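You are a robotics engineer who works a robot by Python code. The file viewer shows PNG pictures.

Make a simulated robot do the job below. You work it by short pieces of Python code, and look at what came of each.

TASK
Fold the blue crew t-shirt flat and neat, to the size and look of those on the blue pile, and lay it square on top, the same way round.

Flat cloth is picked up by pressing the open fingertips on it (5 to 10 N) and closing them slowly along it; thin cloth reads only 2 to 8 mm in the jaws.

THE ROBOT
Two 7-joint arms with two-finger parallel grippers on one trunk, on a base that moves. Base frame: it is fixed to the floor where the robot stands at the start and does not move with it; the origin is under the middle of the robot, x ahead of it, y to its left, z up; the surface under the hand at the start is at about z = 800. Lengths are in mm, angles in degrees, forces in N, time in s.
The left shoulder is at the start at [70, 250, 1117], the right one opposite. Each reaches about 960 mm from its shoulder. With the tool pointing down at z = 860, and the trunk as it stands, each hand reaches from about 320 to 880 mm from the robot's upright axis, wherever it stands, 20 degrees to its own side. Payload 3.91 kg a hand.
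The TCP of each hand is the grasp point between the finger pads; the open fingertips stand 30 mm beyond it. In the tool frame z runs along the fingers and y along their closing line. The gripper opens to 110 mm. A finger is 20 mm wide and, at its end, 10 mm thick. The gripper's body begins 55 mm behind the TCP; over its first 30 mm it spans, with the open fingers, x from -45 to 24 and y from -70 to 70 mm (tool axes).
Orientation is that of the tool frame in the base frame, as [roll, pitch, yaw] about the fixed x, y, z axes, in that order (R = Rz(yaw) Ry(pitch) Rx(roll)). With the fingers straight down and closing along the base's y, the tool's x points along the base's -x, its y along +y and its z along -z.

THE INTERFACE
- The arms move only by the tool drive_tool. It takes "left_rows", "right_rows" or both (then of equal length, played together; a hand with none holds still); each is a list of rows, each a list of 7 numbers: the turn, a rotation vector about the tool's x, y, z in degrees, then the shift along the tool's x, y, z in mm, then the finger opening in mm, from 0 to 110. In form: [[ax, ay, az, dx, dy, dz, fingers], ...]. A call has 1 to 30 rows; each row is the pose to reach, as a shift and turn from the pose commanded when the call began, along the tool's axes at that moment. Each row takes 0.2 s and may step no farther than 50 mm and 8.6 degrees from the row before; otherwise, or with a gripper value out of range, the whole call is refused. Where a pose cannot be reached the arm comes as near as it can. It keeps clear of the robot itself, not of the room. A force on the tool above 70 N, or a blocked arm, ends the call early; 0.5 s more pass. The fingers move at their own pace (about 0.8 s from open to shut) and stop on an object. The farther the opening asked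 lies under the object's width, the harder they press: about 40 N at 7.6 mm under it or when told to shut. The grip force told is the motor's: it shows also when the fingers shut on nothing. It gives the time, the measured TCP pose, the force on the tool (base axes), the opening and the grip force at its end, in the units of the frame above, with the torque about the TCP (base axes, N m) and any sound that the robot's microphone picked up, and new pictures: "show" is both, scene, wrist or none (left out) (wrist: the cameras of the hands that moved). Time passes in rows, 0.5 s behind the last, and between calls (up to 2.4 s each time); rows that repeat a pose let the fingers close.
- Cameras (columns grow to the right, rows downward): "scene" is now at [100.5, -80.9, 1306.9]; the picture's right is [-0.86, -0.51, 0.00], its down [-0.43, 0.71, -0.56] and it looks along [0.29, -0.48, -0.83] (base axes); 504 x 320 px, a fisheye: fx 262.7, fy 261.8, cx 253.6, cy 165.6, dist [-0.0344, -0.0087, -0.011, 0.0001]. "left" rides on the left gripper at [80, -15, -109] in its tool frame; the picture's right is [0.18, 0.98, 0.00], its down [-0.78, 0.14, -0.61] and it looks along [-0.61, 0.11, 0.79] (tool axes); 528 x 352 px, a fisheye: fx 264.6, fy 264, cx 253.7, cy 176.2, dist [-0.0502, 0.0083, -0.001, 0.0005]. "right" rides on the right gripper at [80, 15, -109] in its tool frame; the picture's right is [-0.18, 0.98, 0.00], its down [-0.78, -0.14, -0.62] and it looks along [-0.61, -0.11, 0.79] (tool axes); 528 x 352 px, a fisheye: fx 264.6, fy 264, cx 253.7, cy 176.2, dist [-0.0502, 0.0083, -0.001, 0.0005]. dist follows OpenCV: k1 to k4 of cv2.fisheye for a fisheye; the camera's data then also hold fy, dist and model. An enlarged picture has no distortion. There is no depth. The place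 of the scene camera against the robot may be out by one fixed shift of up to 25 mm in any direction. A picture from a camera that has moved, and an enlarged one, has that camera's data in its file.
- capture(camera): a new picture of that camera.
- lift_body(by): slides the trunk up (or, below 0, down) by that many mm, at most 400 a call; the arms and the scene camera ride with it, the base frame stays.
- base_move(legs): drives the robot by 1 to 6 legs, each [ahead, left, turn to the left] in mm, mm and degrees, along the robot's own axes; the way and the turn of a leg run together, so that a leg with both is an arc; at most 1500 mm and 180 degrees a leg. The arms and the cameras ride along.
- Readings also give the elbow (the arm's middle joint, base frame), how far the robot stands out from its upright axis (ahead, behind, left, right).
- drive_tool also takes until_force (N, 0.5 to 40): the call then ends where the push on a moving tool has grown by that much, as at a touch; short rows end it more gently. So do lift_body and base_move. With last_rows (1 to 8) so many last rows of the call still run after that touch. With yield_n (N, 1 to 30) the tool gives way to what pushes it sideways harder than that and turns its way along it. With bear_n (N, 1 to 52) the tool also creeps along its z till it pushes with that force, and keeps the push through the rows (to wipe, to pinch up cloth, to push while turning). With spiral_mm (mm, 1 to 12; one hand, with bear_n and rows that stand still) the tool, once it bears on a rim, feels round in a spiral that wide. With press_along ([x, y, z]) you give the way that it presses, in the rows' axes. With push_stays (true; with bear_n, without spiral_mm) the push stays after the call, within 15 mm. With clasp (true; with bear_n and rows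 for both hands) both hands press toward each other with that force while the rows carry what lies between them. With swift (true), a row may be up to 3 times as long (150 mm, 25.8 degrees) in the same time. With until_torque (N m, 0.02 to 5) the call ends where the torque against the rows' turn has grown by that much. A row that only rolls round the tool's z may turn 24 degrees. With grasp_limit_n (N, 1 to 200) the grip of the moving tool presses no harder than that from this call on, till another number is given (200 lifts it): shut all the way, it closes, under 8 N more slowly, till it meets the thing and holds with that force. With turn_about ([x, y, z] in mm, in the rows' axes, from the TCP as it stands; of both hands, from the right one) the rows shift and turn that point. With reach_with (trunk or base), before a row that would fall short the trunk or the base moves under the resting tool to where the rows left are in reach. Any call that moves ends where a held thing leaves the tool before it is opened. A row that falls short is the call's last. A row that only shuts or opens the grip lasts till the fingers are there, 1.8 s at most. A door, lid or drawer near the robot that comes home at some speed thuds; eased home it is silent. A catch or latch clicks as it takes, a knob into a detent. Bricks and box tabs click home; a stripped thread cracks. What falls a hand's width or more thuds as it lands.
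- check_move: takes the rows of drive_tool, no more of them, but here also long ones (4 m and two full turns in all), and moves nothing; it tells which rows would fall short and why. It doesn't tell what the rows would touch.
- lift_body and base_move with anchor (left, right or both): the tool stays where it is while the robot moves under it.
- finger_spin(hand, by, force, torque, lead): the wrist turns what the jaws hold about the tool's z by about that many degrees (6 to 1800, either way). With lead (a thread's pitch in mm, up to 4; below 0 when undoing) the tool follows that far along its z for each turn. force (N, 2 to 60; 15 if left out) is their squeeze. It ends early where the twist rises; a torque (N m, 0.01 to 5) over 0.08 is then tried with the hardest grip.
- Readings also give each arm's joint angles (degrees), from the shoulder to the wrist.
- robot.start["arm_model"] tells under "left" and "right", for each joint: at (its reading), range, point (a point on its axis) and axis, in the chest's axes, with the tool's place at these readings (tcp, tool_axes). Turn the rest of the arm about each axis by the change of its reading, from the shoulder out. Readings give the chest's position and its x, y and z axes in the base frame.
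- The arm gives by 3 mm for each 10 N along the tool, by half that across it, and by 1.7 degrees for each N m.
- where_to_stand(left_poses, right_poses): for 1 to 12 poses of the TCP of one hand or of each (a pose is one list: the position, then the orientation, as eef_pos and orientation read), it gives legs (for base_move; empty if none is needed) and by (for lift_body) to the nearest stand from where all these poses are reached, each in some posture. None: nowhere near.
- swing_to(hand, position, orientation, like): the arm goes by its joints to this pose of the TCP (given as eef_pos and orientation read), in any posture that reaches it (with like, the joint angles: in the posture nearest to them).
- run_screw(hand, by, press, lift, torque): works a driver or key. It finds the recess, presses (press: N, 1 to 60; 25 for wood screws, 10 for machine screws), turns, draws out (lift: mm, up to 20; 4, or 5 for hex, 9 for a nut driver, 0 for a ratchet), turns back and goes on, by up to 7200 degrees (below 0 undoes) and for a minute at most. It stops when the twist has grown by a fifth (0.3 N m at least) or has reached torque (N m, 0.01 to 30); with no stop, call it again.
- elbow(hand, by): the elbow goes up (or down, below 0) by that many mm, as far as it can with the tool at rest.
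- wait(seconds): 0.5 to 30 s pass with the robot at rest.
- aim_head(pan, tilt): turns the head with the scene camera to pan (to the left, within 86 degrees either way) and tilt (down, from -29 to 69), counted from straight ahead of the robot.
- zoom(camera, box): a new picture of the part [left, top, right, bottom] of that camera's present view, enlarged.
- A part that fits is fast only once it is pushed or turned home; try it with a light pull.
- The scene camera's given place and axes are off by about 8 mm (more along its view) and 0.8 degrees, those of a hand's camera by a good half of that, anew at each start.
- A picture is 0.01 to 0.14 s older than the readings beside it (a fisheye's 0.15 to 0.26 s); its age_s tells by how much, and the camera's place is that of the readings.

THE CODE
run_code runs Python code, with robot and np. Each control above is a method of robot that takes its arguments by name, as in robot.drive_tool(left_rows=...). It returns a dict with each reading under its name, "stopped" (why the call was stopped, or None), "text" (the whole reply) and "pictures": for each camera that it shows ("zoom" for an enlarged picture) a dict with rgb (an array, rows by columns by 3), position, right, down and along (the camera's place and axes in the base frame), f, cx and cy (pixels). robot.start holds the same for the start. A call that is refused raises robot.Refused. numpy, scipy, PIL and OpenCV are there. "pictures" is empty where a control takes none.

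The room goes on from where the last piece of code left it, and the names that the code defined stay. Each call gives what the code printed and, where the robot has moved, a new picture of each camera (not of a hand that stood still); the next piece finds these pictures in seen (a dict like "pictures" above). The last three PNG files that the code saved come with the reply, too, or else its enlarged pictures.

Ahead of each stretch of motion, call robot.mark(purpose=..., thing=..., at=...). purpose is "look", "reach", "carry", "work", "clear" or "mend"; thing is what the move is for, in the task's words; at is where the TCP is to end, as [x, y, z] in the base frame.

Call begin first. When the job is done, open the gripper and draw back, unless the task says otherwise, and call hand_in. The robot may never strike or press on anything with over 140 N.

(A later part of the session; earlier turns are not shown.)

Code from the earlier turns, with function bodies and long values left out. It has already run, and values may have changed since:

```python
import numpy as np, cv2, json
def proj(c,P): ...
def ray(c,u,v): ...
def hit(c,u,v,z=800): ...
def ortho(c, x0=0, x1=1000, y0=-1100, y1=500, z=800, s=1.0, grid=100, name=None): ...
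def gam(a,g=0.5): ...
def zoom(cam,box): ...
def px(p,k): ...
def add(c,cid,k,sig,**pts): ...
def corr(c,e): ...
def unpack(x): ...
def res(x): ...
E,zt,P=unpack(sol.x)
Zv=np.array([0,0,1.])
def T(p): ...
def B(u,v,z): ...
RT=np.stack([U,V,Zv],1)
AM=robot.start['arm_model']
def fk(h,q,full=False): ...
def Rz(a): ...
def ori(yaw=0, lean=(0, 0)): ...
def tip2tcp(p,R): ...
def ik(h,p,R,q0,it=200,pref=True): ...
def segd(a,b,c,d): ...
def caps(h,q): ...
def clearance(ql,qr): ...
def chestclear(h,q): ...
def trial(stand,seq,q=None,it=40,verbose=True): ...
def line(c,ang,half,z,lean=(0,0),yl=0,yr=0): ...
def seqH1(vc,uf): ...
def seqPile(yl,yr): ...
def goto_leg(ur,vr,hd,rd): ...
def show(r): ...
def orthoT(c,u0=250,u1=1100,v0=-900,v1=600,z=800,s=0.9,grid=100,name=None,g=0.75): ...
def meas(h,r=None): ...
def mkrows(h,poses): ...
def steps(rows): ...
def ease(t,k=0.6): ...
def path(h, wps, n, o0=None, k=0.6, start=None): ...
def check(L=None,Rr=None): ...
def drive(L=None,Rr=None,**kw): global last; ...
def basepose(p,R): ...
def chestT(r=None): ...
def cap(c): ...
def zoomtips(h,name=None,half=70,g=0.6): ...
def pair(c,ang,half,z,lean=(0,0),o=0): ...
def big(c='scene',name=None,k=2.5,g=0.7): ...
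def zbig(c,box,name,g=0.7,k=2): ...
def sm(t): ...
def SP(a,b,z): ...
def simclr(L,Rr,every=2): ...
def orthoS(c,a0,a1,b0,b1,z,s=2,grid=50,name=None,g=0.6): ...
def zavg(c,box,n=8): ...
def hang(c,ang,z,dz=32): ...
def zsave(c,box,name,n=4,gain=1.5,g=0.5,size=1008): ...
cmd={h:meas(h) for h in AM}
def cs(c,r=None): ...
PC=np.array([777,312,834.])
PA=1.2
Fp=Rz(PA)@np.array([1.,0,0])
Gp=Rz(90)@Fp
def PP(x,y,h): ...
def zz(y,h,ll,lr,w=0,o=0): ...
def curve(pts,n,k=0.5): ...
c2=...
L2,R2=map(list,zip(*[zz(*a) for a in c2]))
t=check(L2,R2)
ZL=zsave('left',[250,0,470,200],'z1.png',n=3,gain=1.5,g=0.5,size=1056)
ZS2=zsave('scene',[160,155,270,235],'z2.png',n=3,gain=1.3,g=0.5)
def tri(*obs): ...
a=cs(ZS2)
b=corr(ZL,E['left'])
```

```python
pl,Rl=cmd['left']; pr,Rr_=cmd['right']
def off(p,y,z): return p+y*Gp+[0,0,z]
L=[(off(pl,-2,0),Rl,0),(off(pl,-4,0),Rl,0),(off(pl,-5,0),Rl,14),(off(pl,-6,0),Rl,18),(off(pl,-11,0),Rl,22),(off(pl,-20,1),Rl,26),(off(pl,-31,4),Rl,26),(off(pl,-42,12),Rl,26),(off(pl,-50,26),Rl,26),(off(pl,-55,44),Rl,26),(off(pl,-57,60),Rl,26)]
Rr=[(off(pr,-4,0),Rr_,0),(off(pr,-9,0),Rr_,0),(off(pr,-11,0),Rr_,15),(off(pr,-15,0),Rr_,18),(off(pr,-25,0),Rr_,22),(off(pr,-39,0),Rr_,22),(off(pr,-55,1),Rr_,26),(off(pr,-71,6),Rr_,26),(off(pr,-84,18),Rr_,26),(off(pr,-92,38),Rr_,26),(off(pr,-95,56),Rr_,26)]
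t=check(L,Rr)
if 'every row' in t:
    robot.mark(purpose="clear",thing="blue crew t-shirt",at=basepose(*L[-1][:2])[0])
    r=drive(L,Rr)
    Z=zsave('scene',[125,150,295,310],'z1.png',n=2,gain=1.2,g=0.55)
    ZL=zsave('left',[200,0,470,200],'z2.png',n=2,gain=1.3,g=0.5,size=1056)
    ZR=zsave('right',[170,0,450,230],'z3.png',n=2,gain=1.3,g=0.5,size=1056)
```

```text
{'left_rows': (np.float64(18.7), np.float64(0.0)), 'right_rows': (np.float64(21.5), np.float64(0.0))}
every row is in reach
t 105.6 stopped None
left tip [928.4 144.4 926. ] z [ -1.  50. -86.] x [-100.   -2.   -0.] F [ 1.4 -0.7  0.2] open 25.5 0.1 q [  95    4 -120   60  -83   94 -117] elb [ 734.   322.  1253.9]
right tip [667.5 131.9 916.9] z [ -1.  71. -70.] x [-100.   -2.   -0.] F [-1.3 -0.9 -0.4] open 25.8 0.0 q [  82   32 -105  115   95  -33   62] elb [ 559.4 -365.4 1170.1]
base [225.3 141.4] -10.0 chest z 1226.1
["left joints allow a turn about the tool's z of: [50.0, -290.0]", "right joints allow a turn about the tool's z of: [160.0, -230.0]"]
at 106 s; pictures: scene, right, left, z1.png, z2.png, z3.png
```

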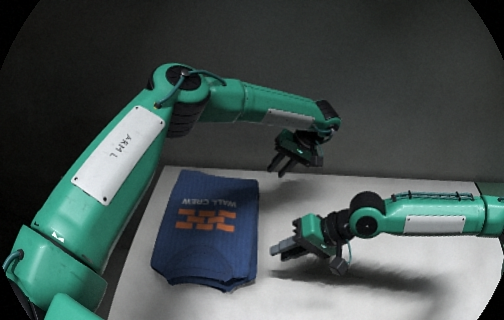

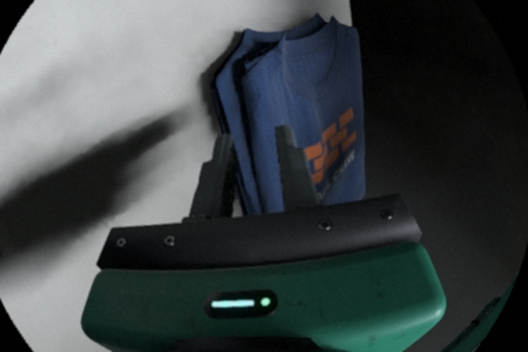

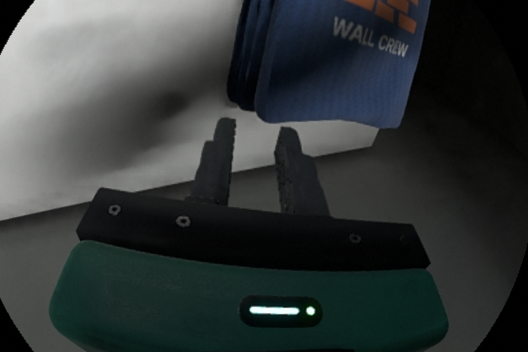

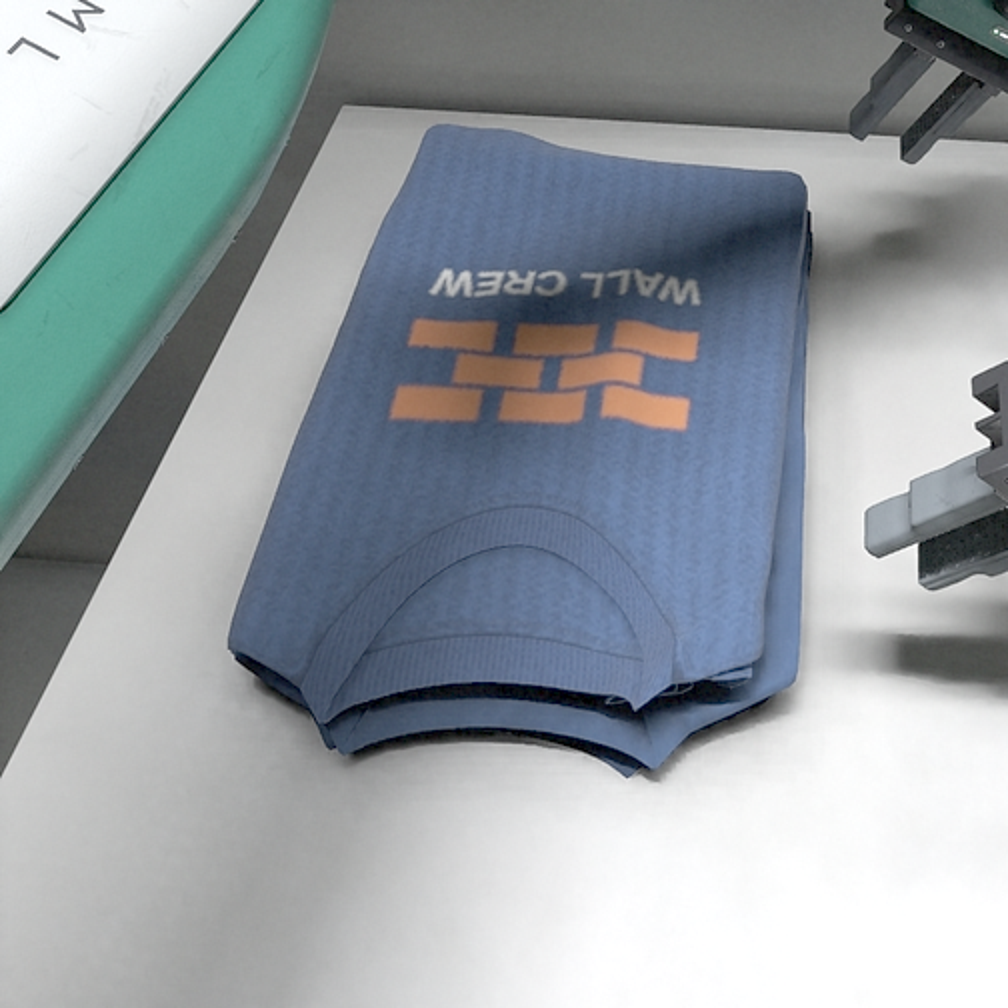

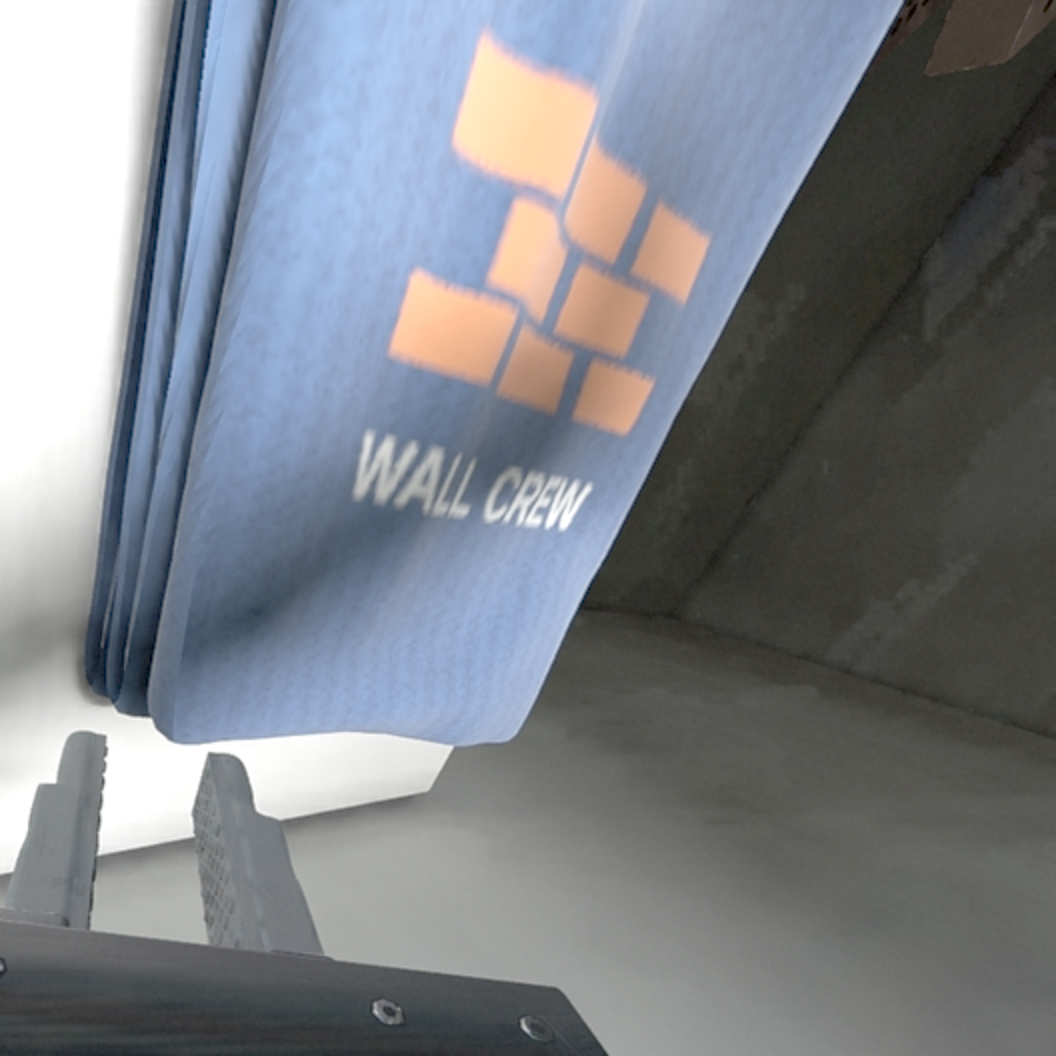

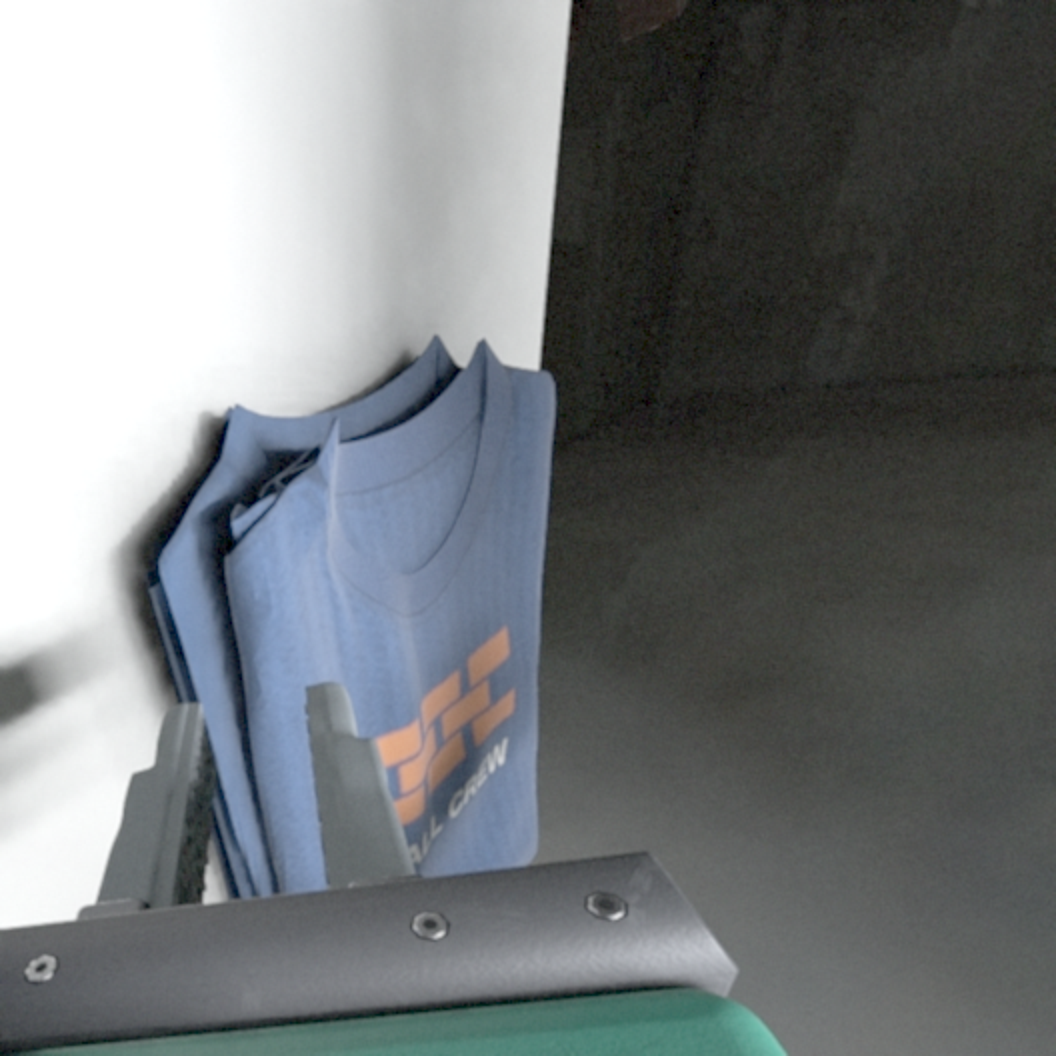

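```python
a=cs(Z); b=corr(ZL,E['left']); c=corr(ZR,E['right'])
pts={'far-left':[(a,(432,126)),(b,(516,738)),(c,(533,860))],'hump':[(a,(515,130)),(b,(470,745))],'far-right':[(a,(800,176)),(b,(178,741))],
 'collar L':[(a,(324,724)),(c,(485,340))],'collar R':[(a,(636,712)),(c,(338,416))],'shoulder L':[(a,(229,648)),(c,(551,374))],'shoulder R':[(a,(759,660)),(c,(226,555))],
 'pile collar L':[(a,(345,755)),(c,(437,336))],'pile collar R':[(a,(653,770)),(c,(236,405))],'pile shoulder R':[(a,(797,683)),(c,(159,560))],
 'brick1 L near':[(a,(389,418)),(b,(712,237)),(c,(507,626))],'brick1 R near':[(a,(688,431)),(b,(485,32))],'brick3 R far':[(a,(698,331)),(b,(388,353))],'brick3 L far':[(a,(413,320)),(b,(626,436))],'brick3 Rl far':[(a,(620,320)),(b,(490,386))],'W end':[(a,(438,270)),(b,(573,531))]}
for n_,o in pts.items(): print(n_,*tri(*[(cc,px(p,2)) for cc,p in o]))
zsave('scene',[205,250,270,305],'z1.png',n=4,gain=1.5,g=0.5);
orthoT(a,u0=540,u1=1040,v0=100,v1=560,z=860,s=2,grid=50,g=0.5,name='o1.png');
```

```text
far-left [181.  112.3  50.7] [2.7 2.4 2.8]
hump [176.7  57.2  55.9] [1.3 1.3]
far-right [ 164.8 -125.4   38.8] [0.1 0.1]
collar L [-171.2   77.6    7.5] [1.2 1.2]
collar R [-166.9  -67.4   31.3] [0.6 0.6]
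shoulder L [-146.4  128.4   19.6] [3. 3.]
shoulder R [-134.7 -119.7   17.8] [0.5 0.5]
pile collar L [-176.1   71.6  -15.2] [1.4 1.4]
pile collar R [-174.2  -73.   -14.2] [0.7 0.7]
pile shoulder R [-137.6 -137.8    2.2] [0.5 0.5]
brick1 L near [-22.2  87.1  25.2] [3.5 1.4 2.3]
brick1 R near [-19.7 -74.1  29.2] [0. 0.]
brick3 R far [ 42.  -73.9  33.2] [1.3 1.3]
brick3 L far [39.7 89.1 33.4] [1.8 1.8]
brick3 Rl far [ 41.7 -29.8  40.7] [1. 1.]
W end [76.8 84.4 34.9] [1.1 1.1]
at 106 s; pictures: z1.png, o1.png
```

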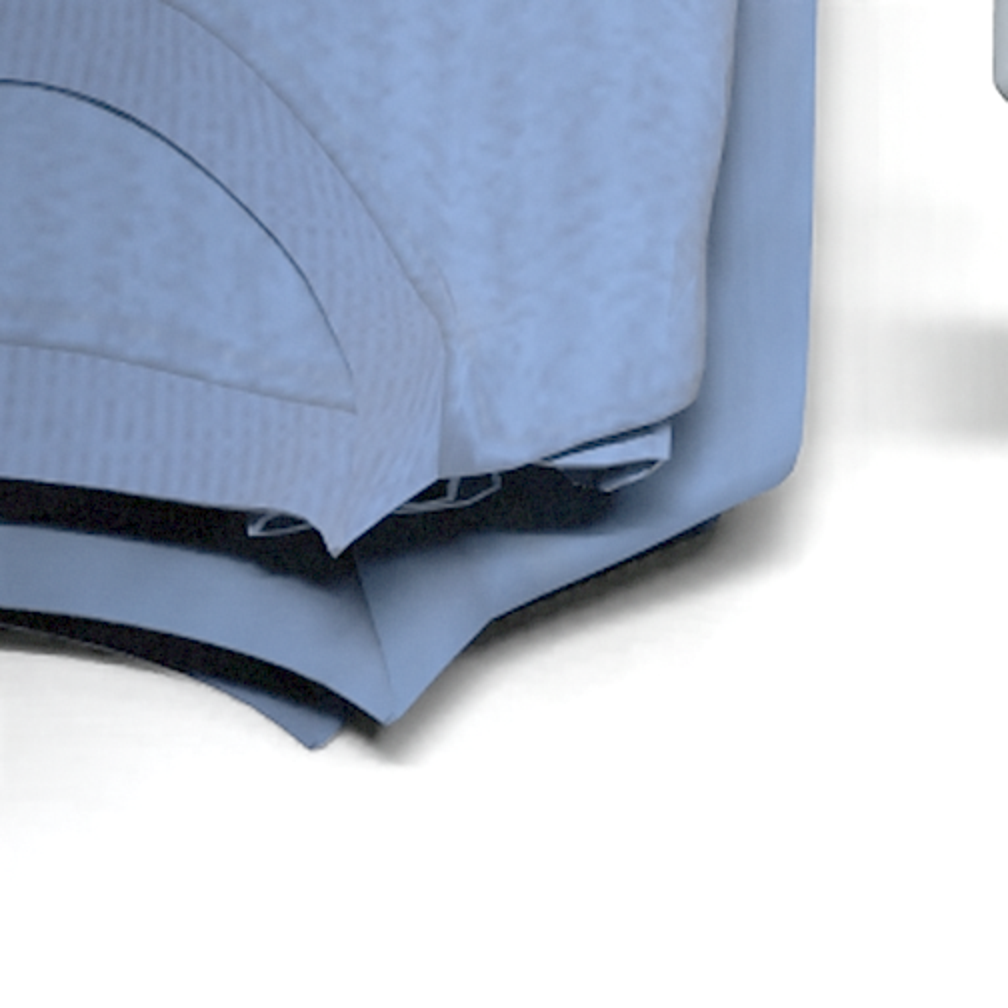

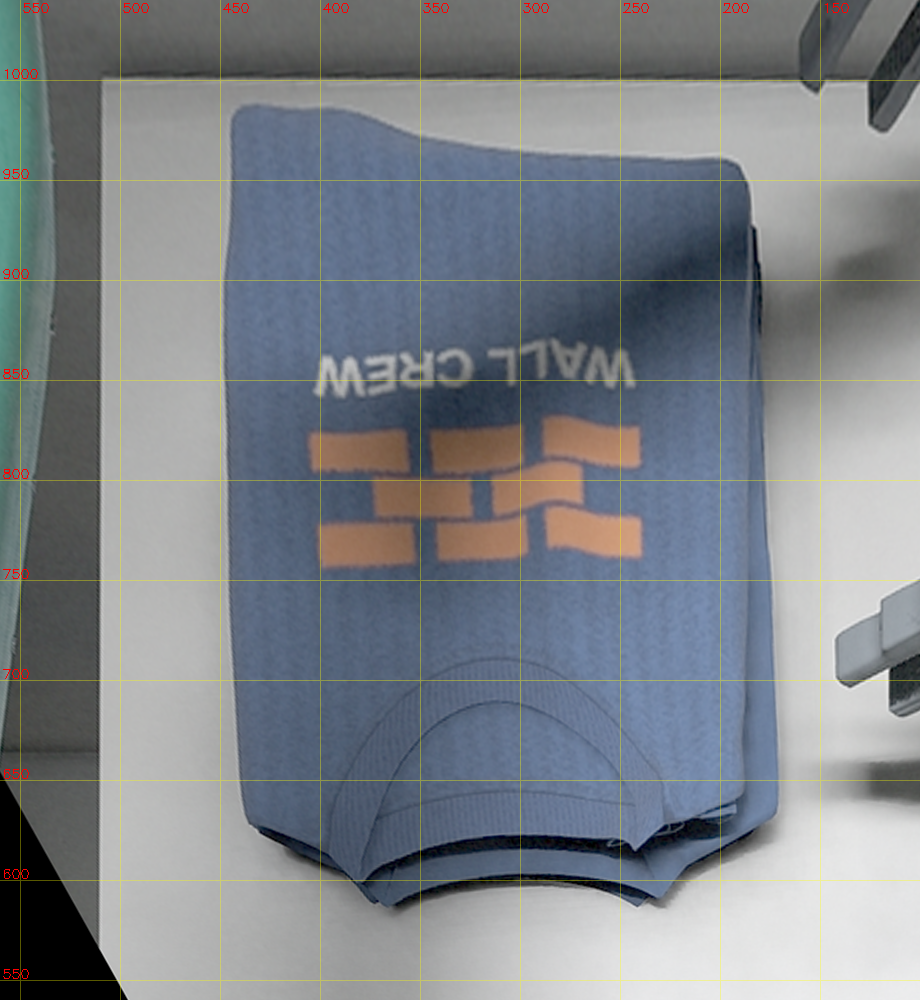

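```python
L=path('left',[(PP(156,-60,105),ori(PA,-16*Gp[:2]),34,1),(PP(160,84,82),ori(PA),40,2.2)],10,o0=26)
t=check(L)
if 'every row' in t:
    robot.mark(purpose="reach",thing="blue crew t-shirt",at=basepose(*L[-1][:2])[0])
    r=drive(L)
    ZL=zsave('left',[110,20,400,215],'z2.png',n=2,gain=1.3,g=0.5,size=1056)
    def orthoP(c,h,name=None,s=2,g=0.5):
        d=dict(c); M=np.stack([Fp,Gp,Zv],1)
        d['position']=M.T@(RT.T@np.asarray(c['position'])-PC)
        for k in ('right','down','along'): d[k]=M.T@RT.T@np.asarray(c[k])
        d['rgb']=gam(c['rgb'],g)
        return ortho(d,-220,230,-200,200,h,s,50,name)
    orthoP(cap('left'),48,'o1.png')
```

```text
{'left_rows': (np.float64(35.0), np.float64(3.9))}
every row is in reach
t 108.1 stopped None
left tip [935.2 399.4 915.7] z [   0.   -0. -100.] x [-100.   -2.   -0.] F [ 0.1 -0.1 -0.1] open 39.4 0.1 q [  98   50 -115   84  -83   71 -136] elb [ 654.8  621.1 1254. ]
right tip [667.5 133.2 917.2] z [ -1.  71. -70.] x [-100.   -2.   -0.] F [-1.3 -0.8  0.3] open 25.8 0.1 q [  82   32 -105  115   95  -33   62] elb [ 559.4 -365.4 1170.1]
base [225.3 141.4] -10.0 chest z 1225.4
["left joints allow a turn about the tool's z of: [30.0, -310.0]"]
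at 108 s; pictures: scene, left, z2.png, o1.png
```

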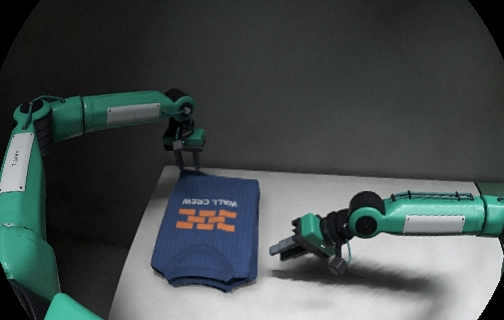

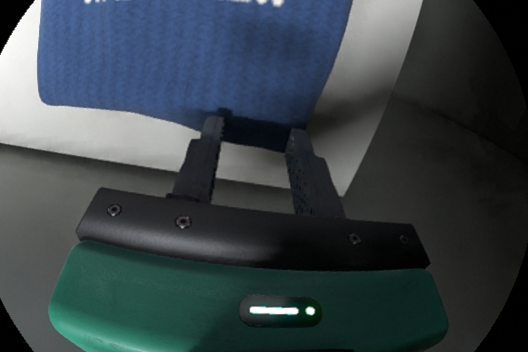

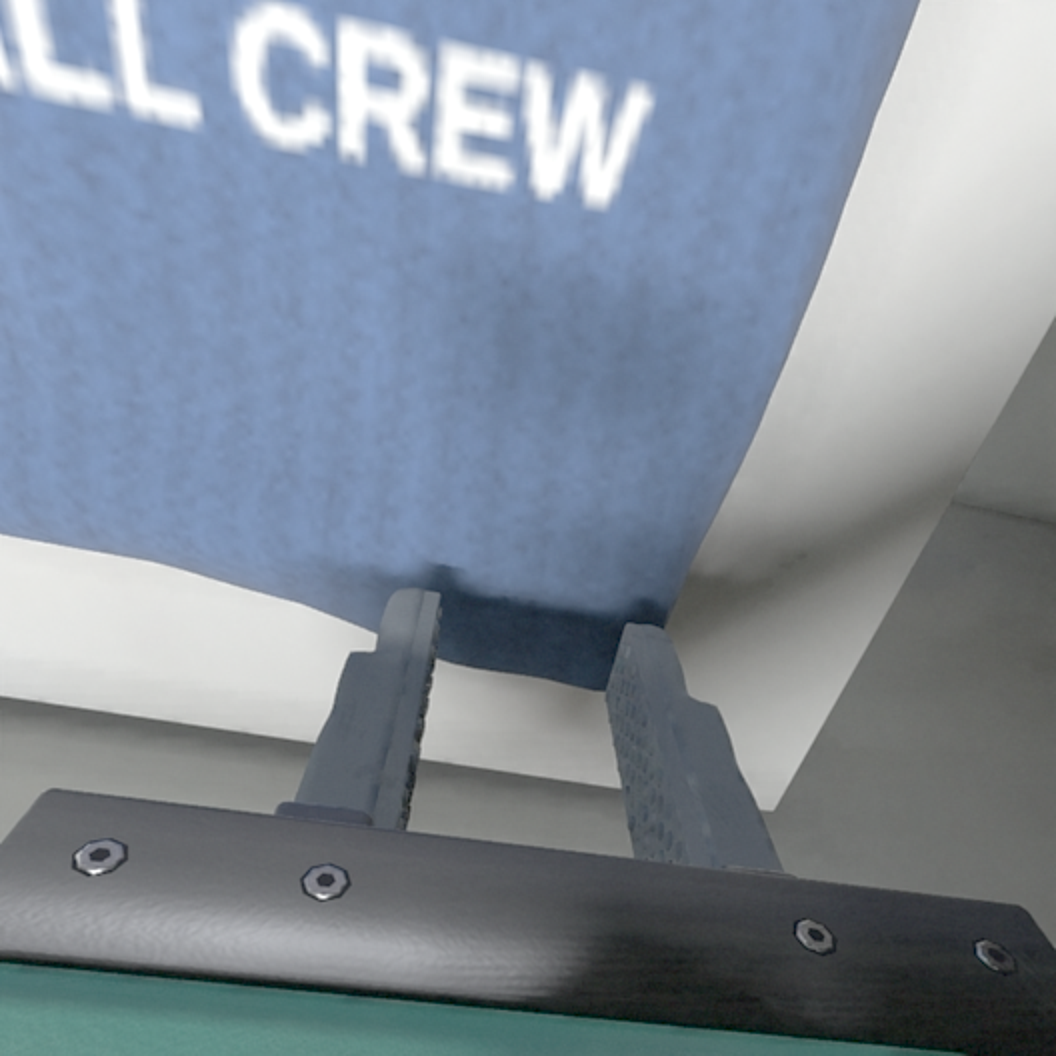

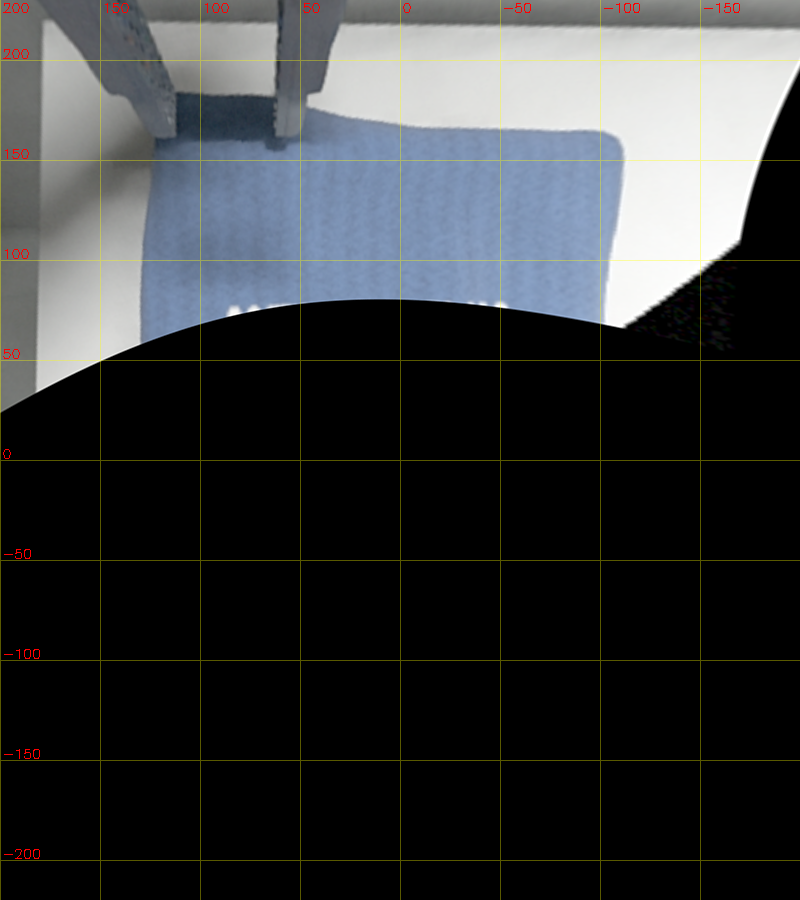

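```python
robot.mark(purpose="work",thing="blue crew t-shirt",at=basepose(PP(161,82,18),ori(PA))[0])
L=[(PP(161,82,h),ori(PA),39.4) for h in np.linspace(74,8,12)]
r=drive(L,until_force=6)
print('height over pile',meas('left')[0][2]-834-4)
zsave('scene',[160,140,270,230],'z1.png',n=2,gain=1.3,g=0.5)
p0=meas('left')[0]
r=drive(L=path('left',[(np.array([p0[0],p0[1],834+90.]),ori(PA),39.4)],5,o0=39.4))
Zp=zsave('scene',[125,150,295,310],'z2.png',n=2,gain=1.2,g=0.55)
```

```text
t 111.6 stopped stopped in row 12 (left hand): the force on the tool changed by as much as was asked; the commanded pose now lies on the row's line, as far along as the tool got
left tip [935.9 397.3 855.5] z [   0.    0. -100.] x [-100.   -2.   -0.] F [0.5 0.1 3.3] open 39.4 0.1 q [  92   48 -116   81  -85   65 -137] elb [ 665.9  608.4 1229. ]
right tip [667.4 133.1 917.2] z [ -1.  71. -70.] x [-100.   -2.   -0.] F [-1.3 -0.8  0.2] open 25.8 0.0 q [  82   32 -105  114   95  -33   62] elb [ 559.4 -365.4 1170.1]
base [225.3 141.4] -10.0 chest z 1226.5
["left joints allow a turn about the tool's z of: [30.0, -310.0]", "stopped in row 12 (left hand): the force on the tool changed by as much as was asked; the commanded pose now lies on the row's line, as far along as the tool got"]
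height over pile 17.500182770266292
t 113.5 stopped None
left tip [935.4 395.7 922.3] z [  -1.   -0. -100.] x [-100.   -2.    1.] F [0.2 0.  0.4] open 39.4 0.1 q [  98   50 -114   84  -83   72 -136] elb [ 656.5  618.4 1255.1]
right tip [667.5 133.1 917.2] z [ -1.  71. -70.] x [-100.   -2.   -0.] F [-1.4 -1.   0. ] open 25.8 0.0 q [  82   32 -105  115   95  -33   62] elb [ 559.4 -365.4 1170.1]
base [225.3 141.4] -10.0 chest z 1226.6
["left joints allow a turn about the tool's z of: [30.0, -310.0]"]
at 114 s; pictures: scene, left, z1.png, z2.png
```

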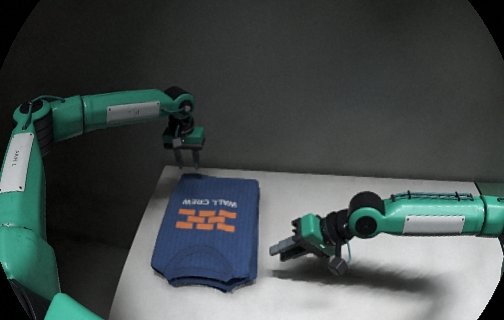

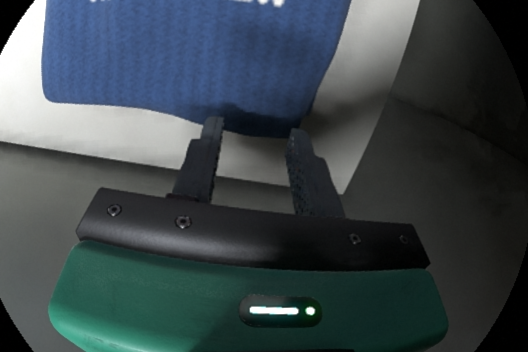

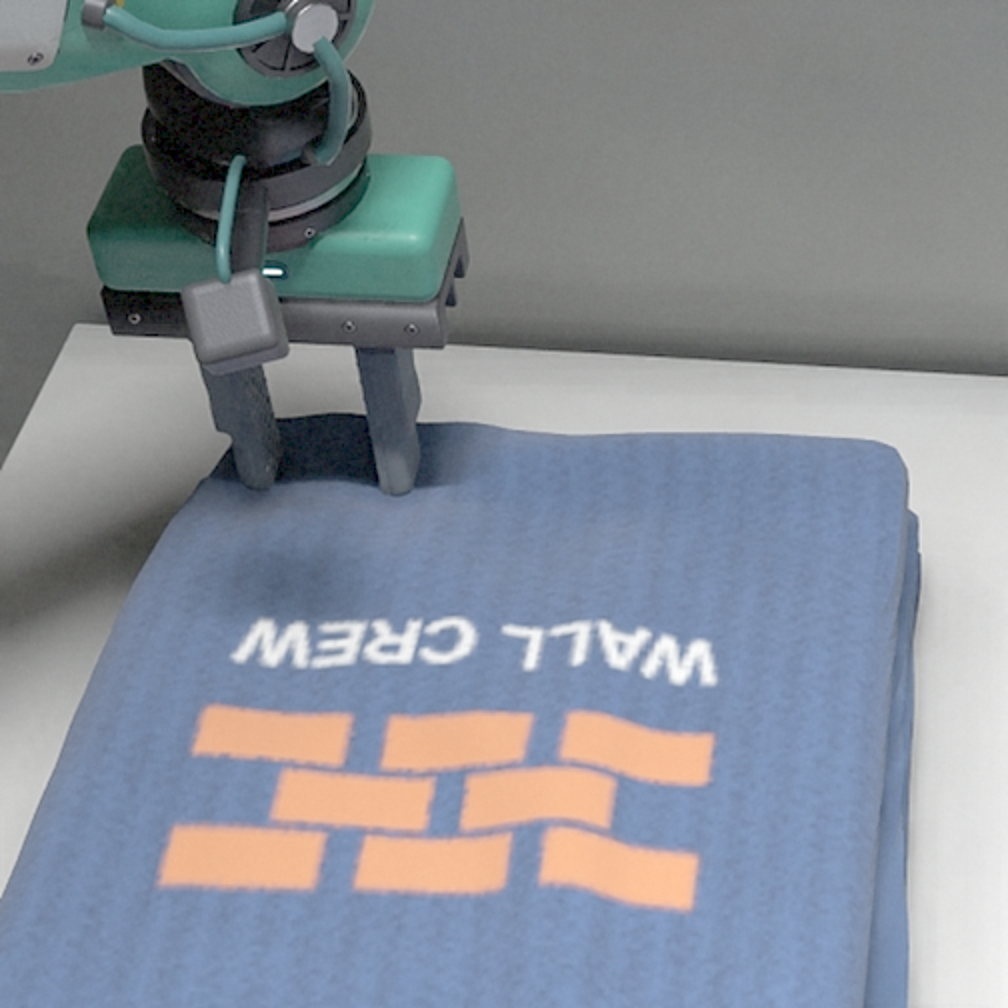

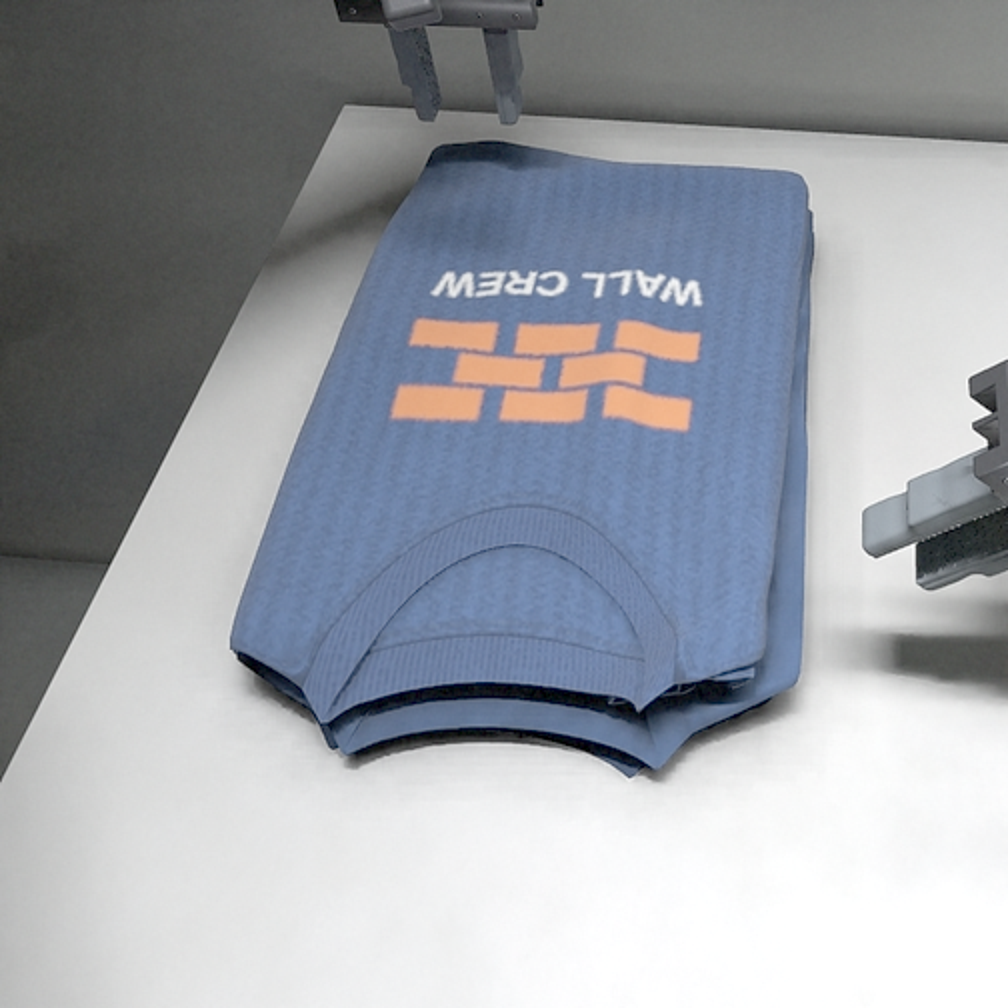

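```python
ZR=zsave('right',[300,100,390,210],'z3.png',n=3,gain=1.5,g=0.5,size=1056)
ZS2=zsave('scene',[160,155,270,235],'z2.png',n=3,gain=1.3,g=0.5)
ZL=zsave('left',[30,0,350,160],'z1.png',n=2,gain=1.3,g=0.5,size=1056)
```

```text
at 114 s; pictures: z3.png, z2.png, z1.png
```

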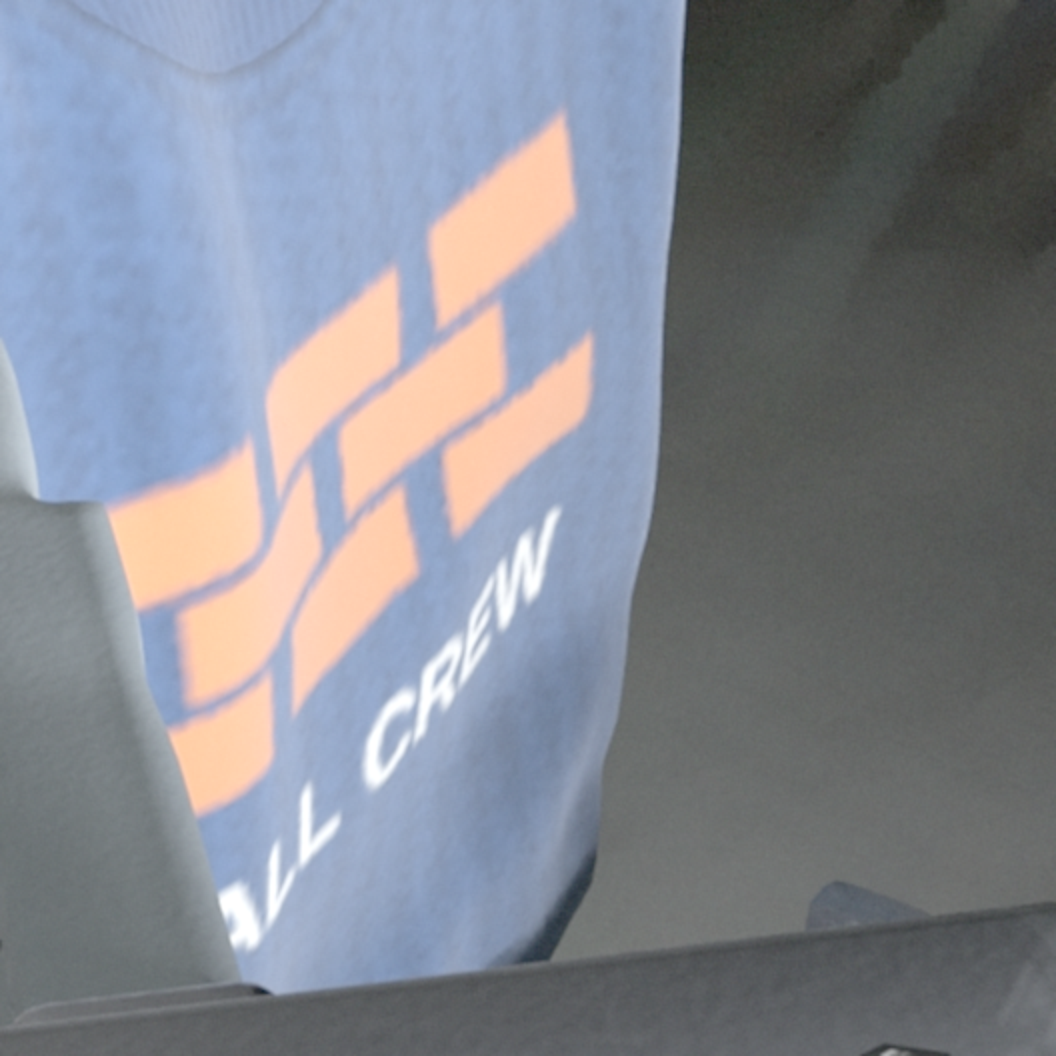

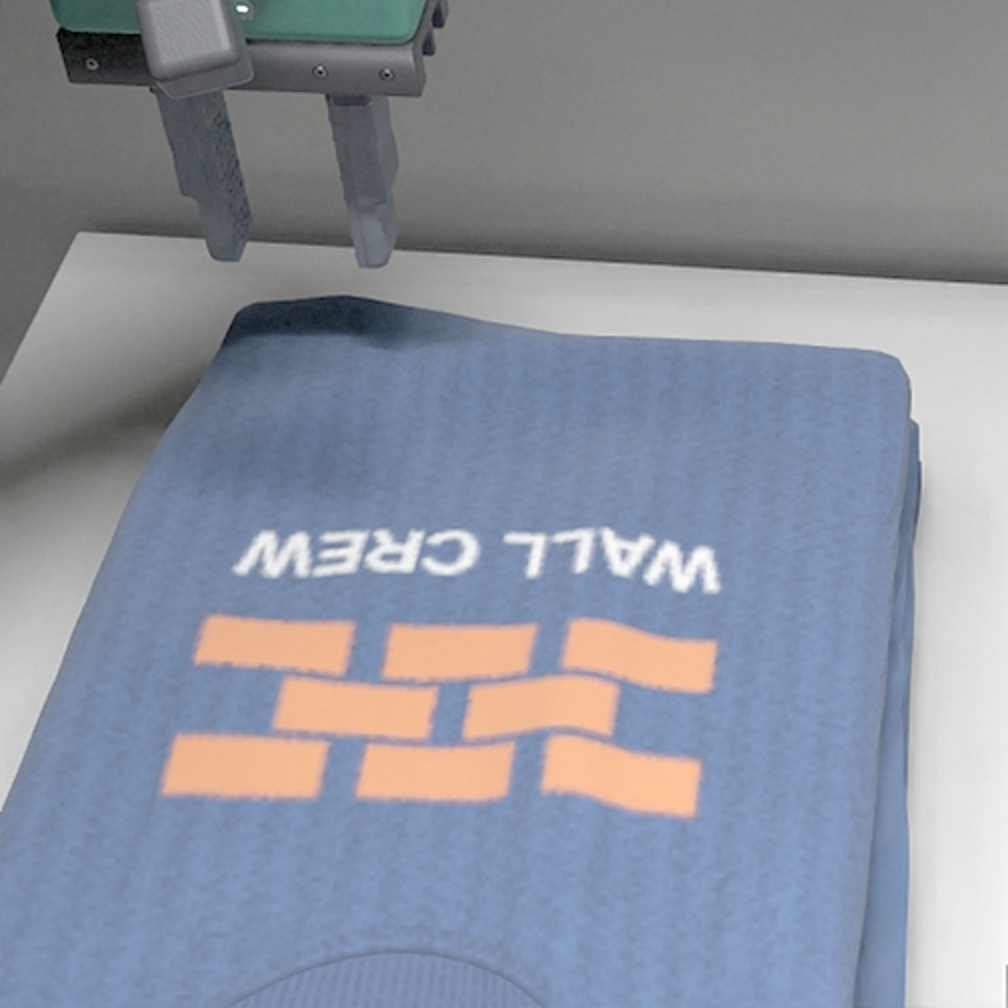

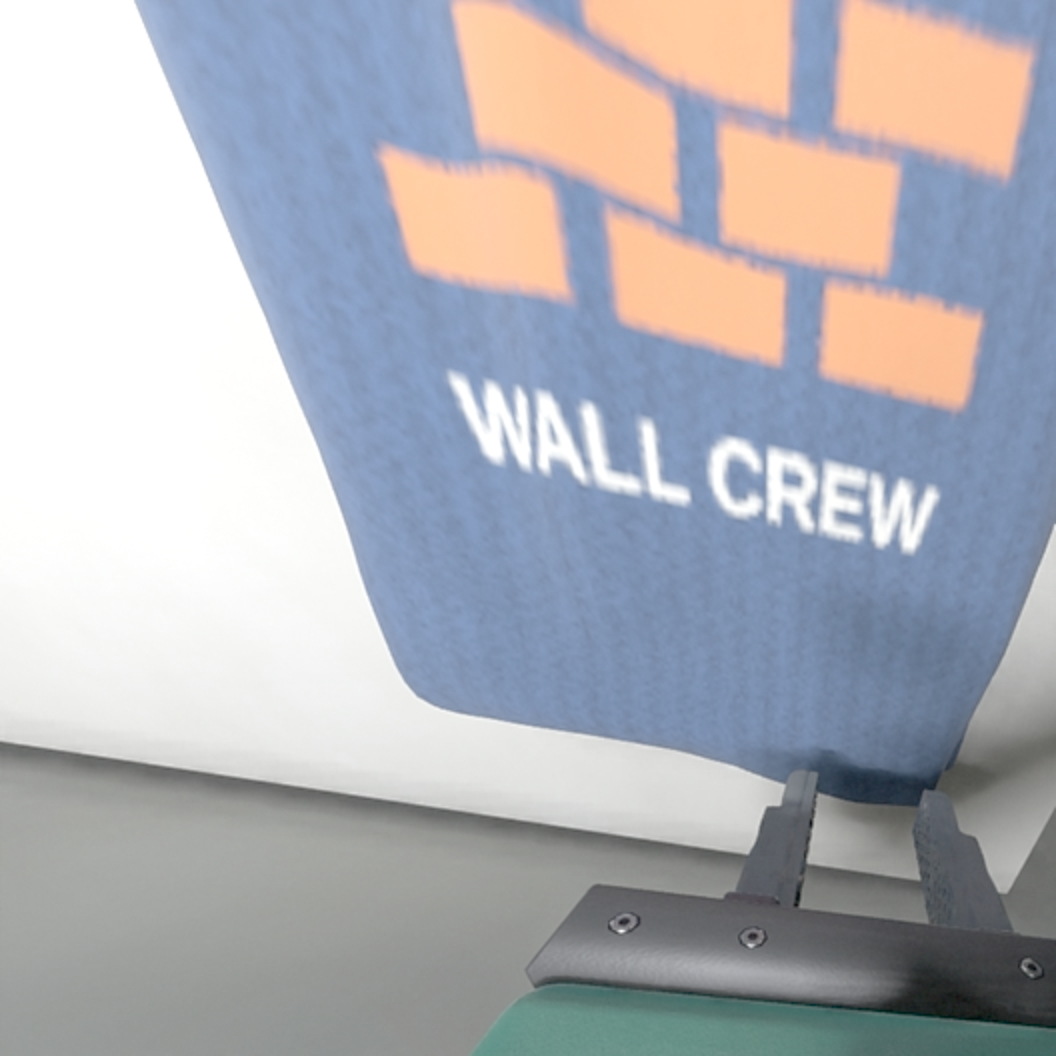

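```python
a=cs(ZS2); b=corr(ZL,E['left']); c=corr(ZR,E['right'])
pts={'hump':[(a,(340,296)),(b,(875,803))],'far-right':[(a,(893,356)),(b,(432,705))],'brick3 R far':[(a,(717,642)),(b,(417,272))],'brick3 R near':[(a,(713,692)),(b,(377,146))],
'brick3 Rl far':[(a,(570,621)),(b,(575,302)),(c,(272,765))],'brick3 L far':[(a,(205,618)),(b,(966,411)),(c,(590,408))],'brick3 M left far':[(a,(390,626)),(b,(782,367)),(c,(417,576))],'W end':[(a,(248,531)),(b,(916,553))],
'brick1 L near':[(a,(161,795)),(c,(564,108))],'brick1 Rl near':[(a,(542,789)),(c,(250,435))],'brick1 M r near':[(a,(508,795)),(c,(268,400))]}
for n_,o in pts.items(): print(n_,*tri(*[(cc,px(p,2)) for cc,p in o]))
```

```text
hump [184.7  83.4  36.9] [4.4 4.4]
far-right [ 171.4 -122.9   33.1] [0.6 0.6]
brick3 R far [ 41.9 -73.   32.5] [0.5 0.5]
brick3 R near [ 22.7 -73.7  32.5] [0.4 0.4]
brick3 Rl far [ 41.  -27.   38.7] [1.6 0.5 1.4]
brick3 L far [38.8 89.8 32.7] [2.7 1.  3. ]
brick3 M left far [40.7 30.4 31.7] [2.  0.7 1.9]
W end [76.8 83.5 35.3] [1.6 1.6]
brick1 L near [-20.8  89.1  23.8] [2.6 2.6]
brick1 Rl near [-19.6 -27.1  35.6] [2.4 2.4]
brick1 M r near [-19.5 -16.6  31.8] [2.1 2.1]
at 114 s; pictures: none, as the robot has not moved
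```

```python
cmd={h:meas(h) for h in AM}
L=path('left',[(np.array([860,480,1100.]),ori(PA),110)],10,o0=39.4)
Rr=path('right',[(np.array([640,0,1050.]),ori(PA,-20*Gp[:2]),110)],10,o0=26)
t=check(L,Rr)
if 'every row' in t:
    robot.mark(purpose="clear",thing="blue crew t-shirt",at=basepose(*L[-1][:2])[0])
    r=drive(L,Rr)
    Z=zsave('scene',[125,150,295,310],'z1.png',n=2,gain=1.2,g=0.55)
    orthoP(corr(cap('right'),E['right']),28,'o1.png')
```

```text
{'left_rows': (np.float64(27.1), np.float64(0.0)), 'right_rows': (np.float64(24.2), np.float64(3.2))}
every row is in reach
t 116.7 stopped None
left tip [ 860.3  479.6 1099.9] z [   0.    1. -100.] x [-100.   -2.   -0.] F [0.3 0.1 0.2] open 109.9 0.0 q [ 118   66 -112   98  -79   92 -139] elb [ 560.5  701.8 1304.1]
right tip [ 640.    -1.6 1049.6] z [ -0.  34. -94.] x [-100.   -2.   -0.] F [ 0.4 -0.1  0. ] open 109.6 0.0 q [ 106   43 -103  126  106  -63   68] elb [ 500.4 -418.3 1308.1]
base [225.3 141.4] -10.0 chest z 1226.1
["left joints allow a turn about the tool's z of: [30.0, -310.0]", "right joints allow a turn about the tool's z of: [140.0, -240.0]"]
at 117 s; pictures: scene, right, left, z1.png, o1.png
```

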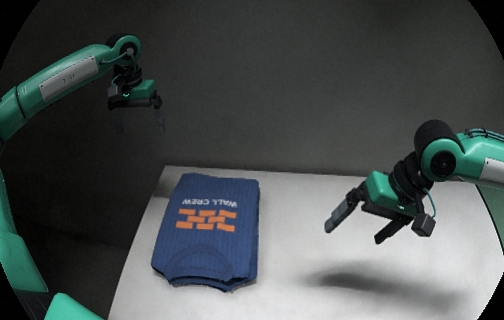

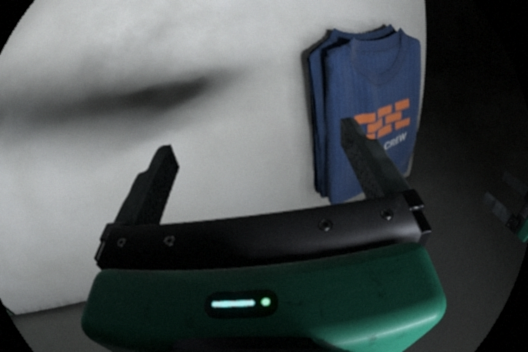

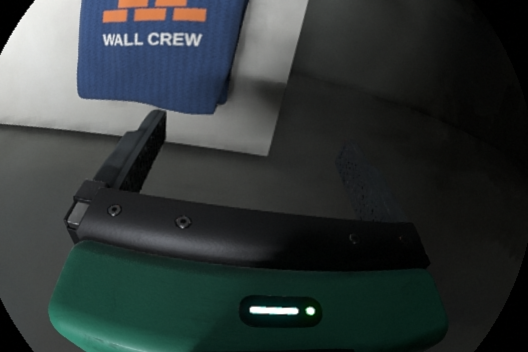

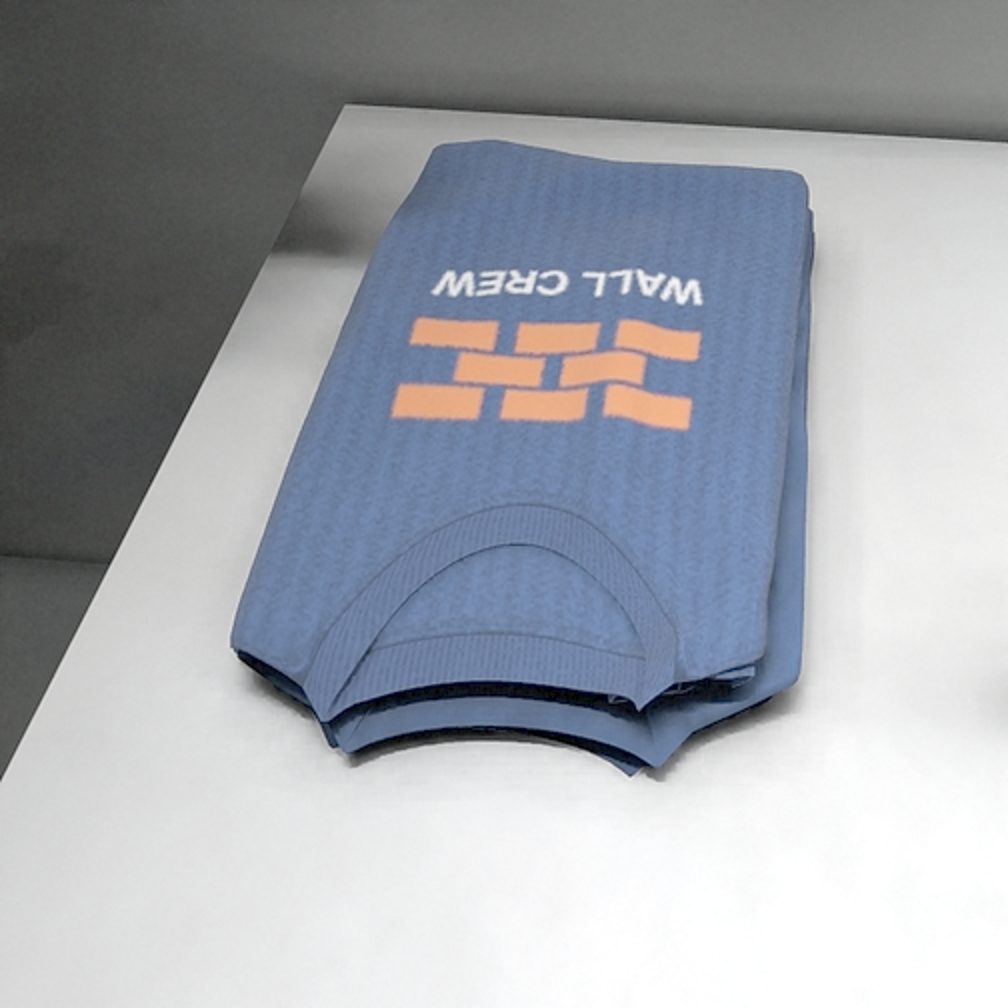

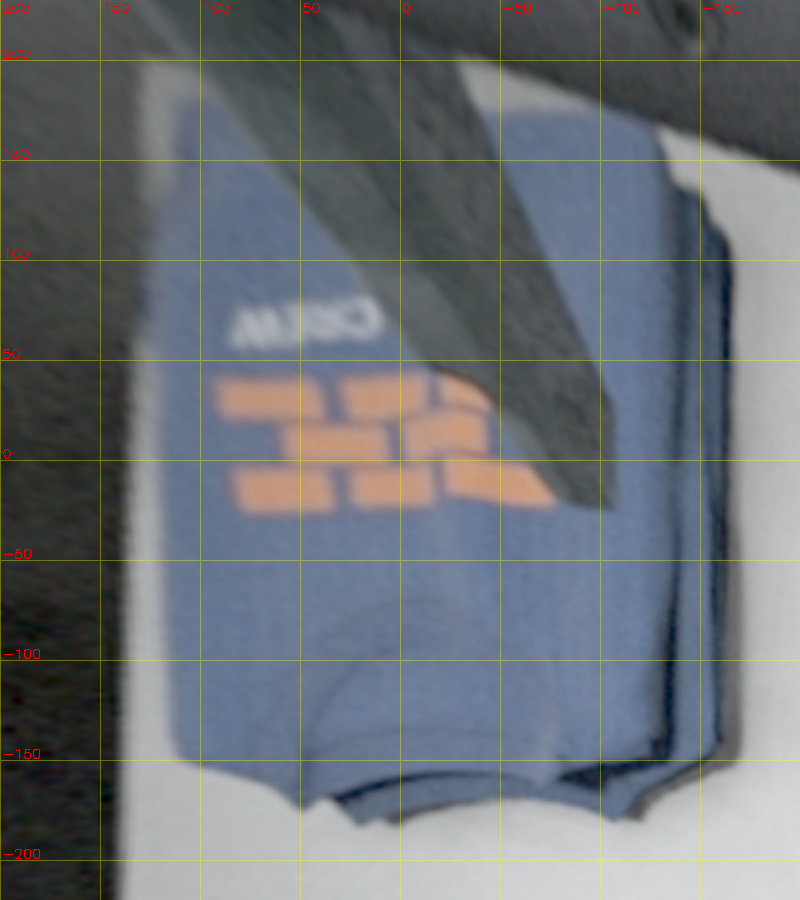

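Request:
hand_in()

```text
Handed in.
```

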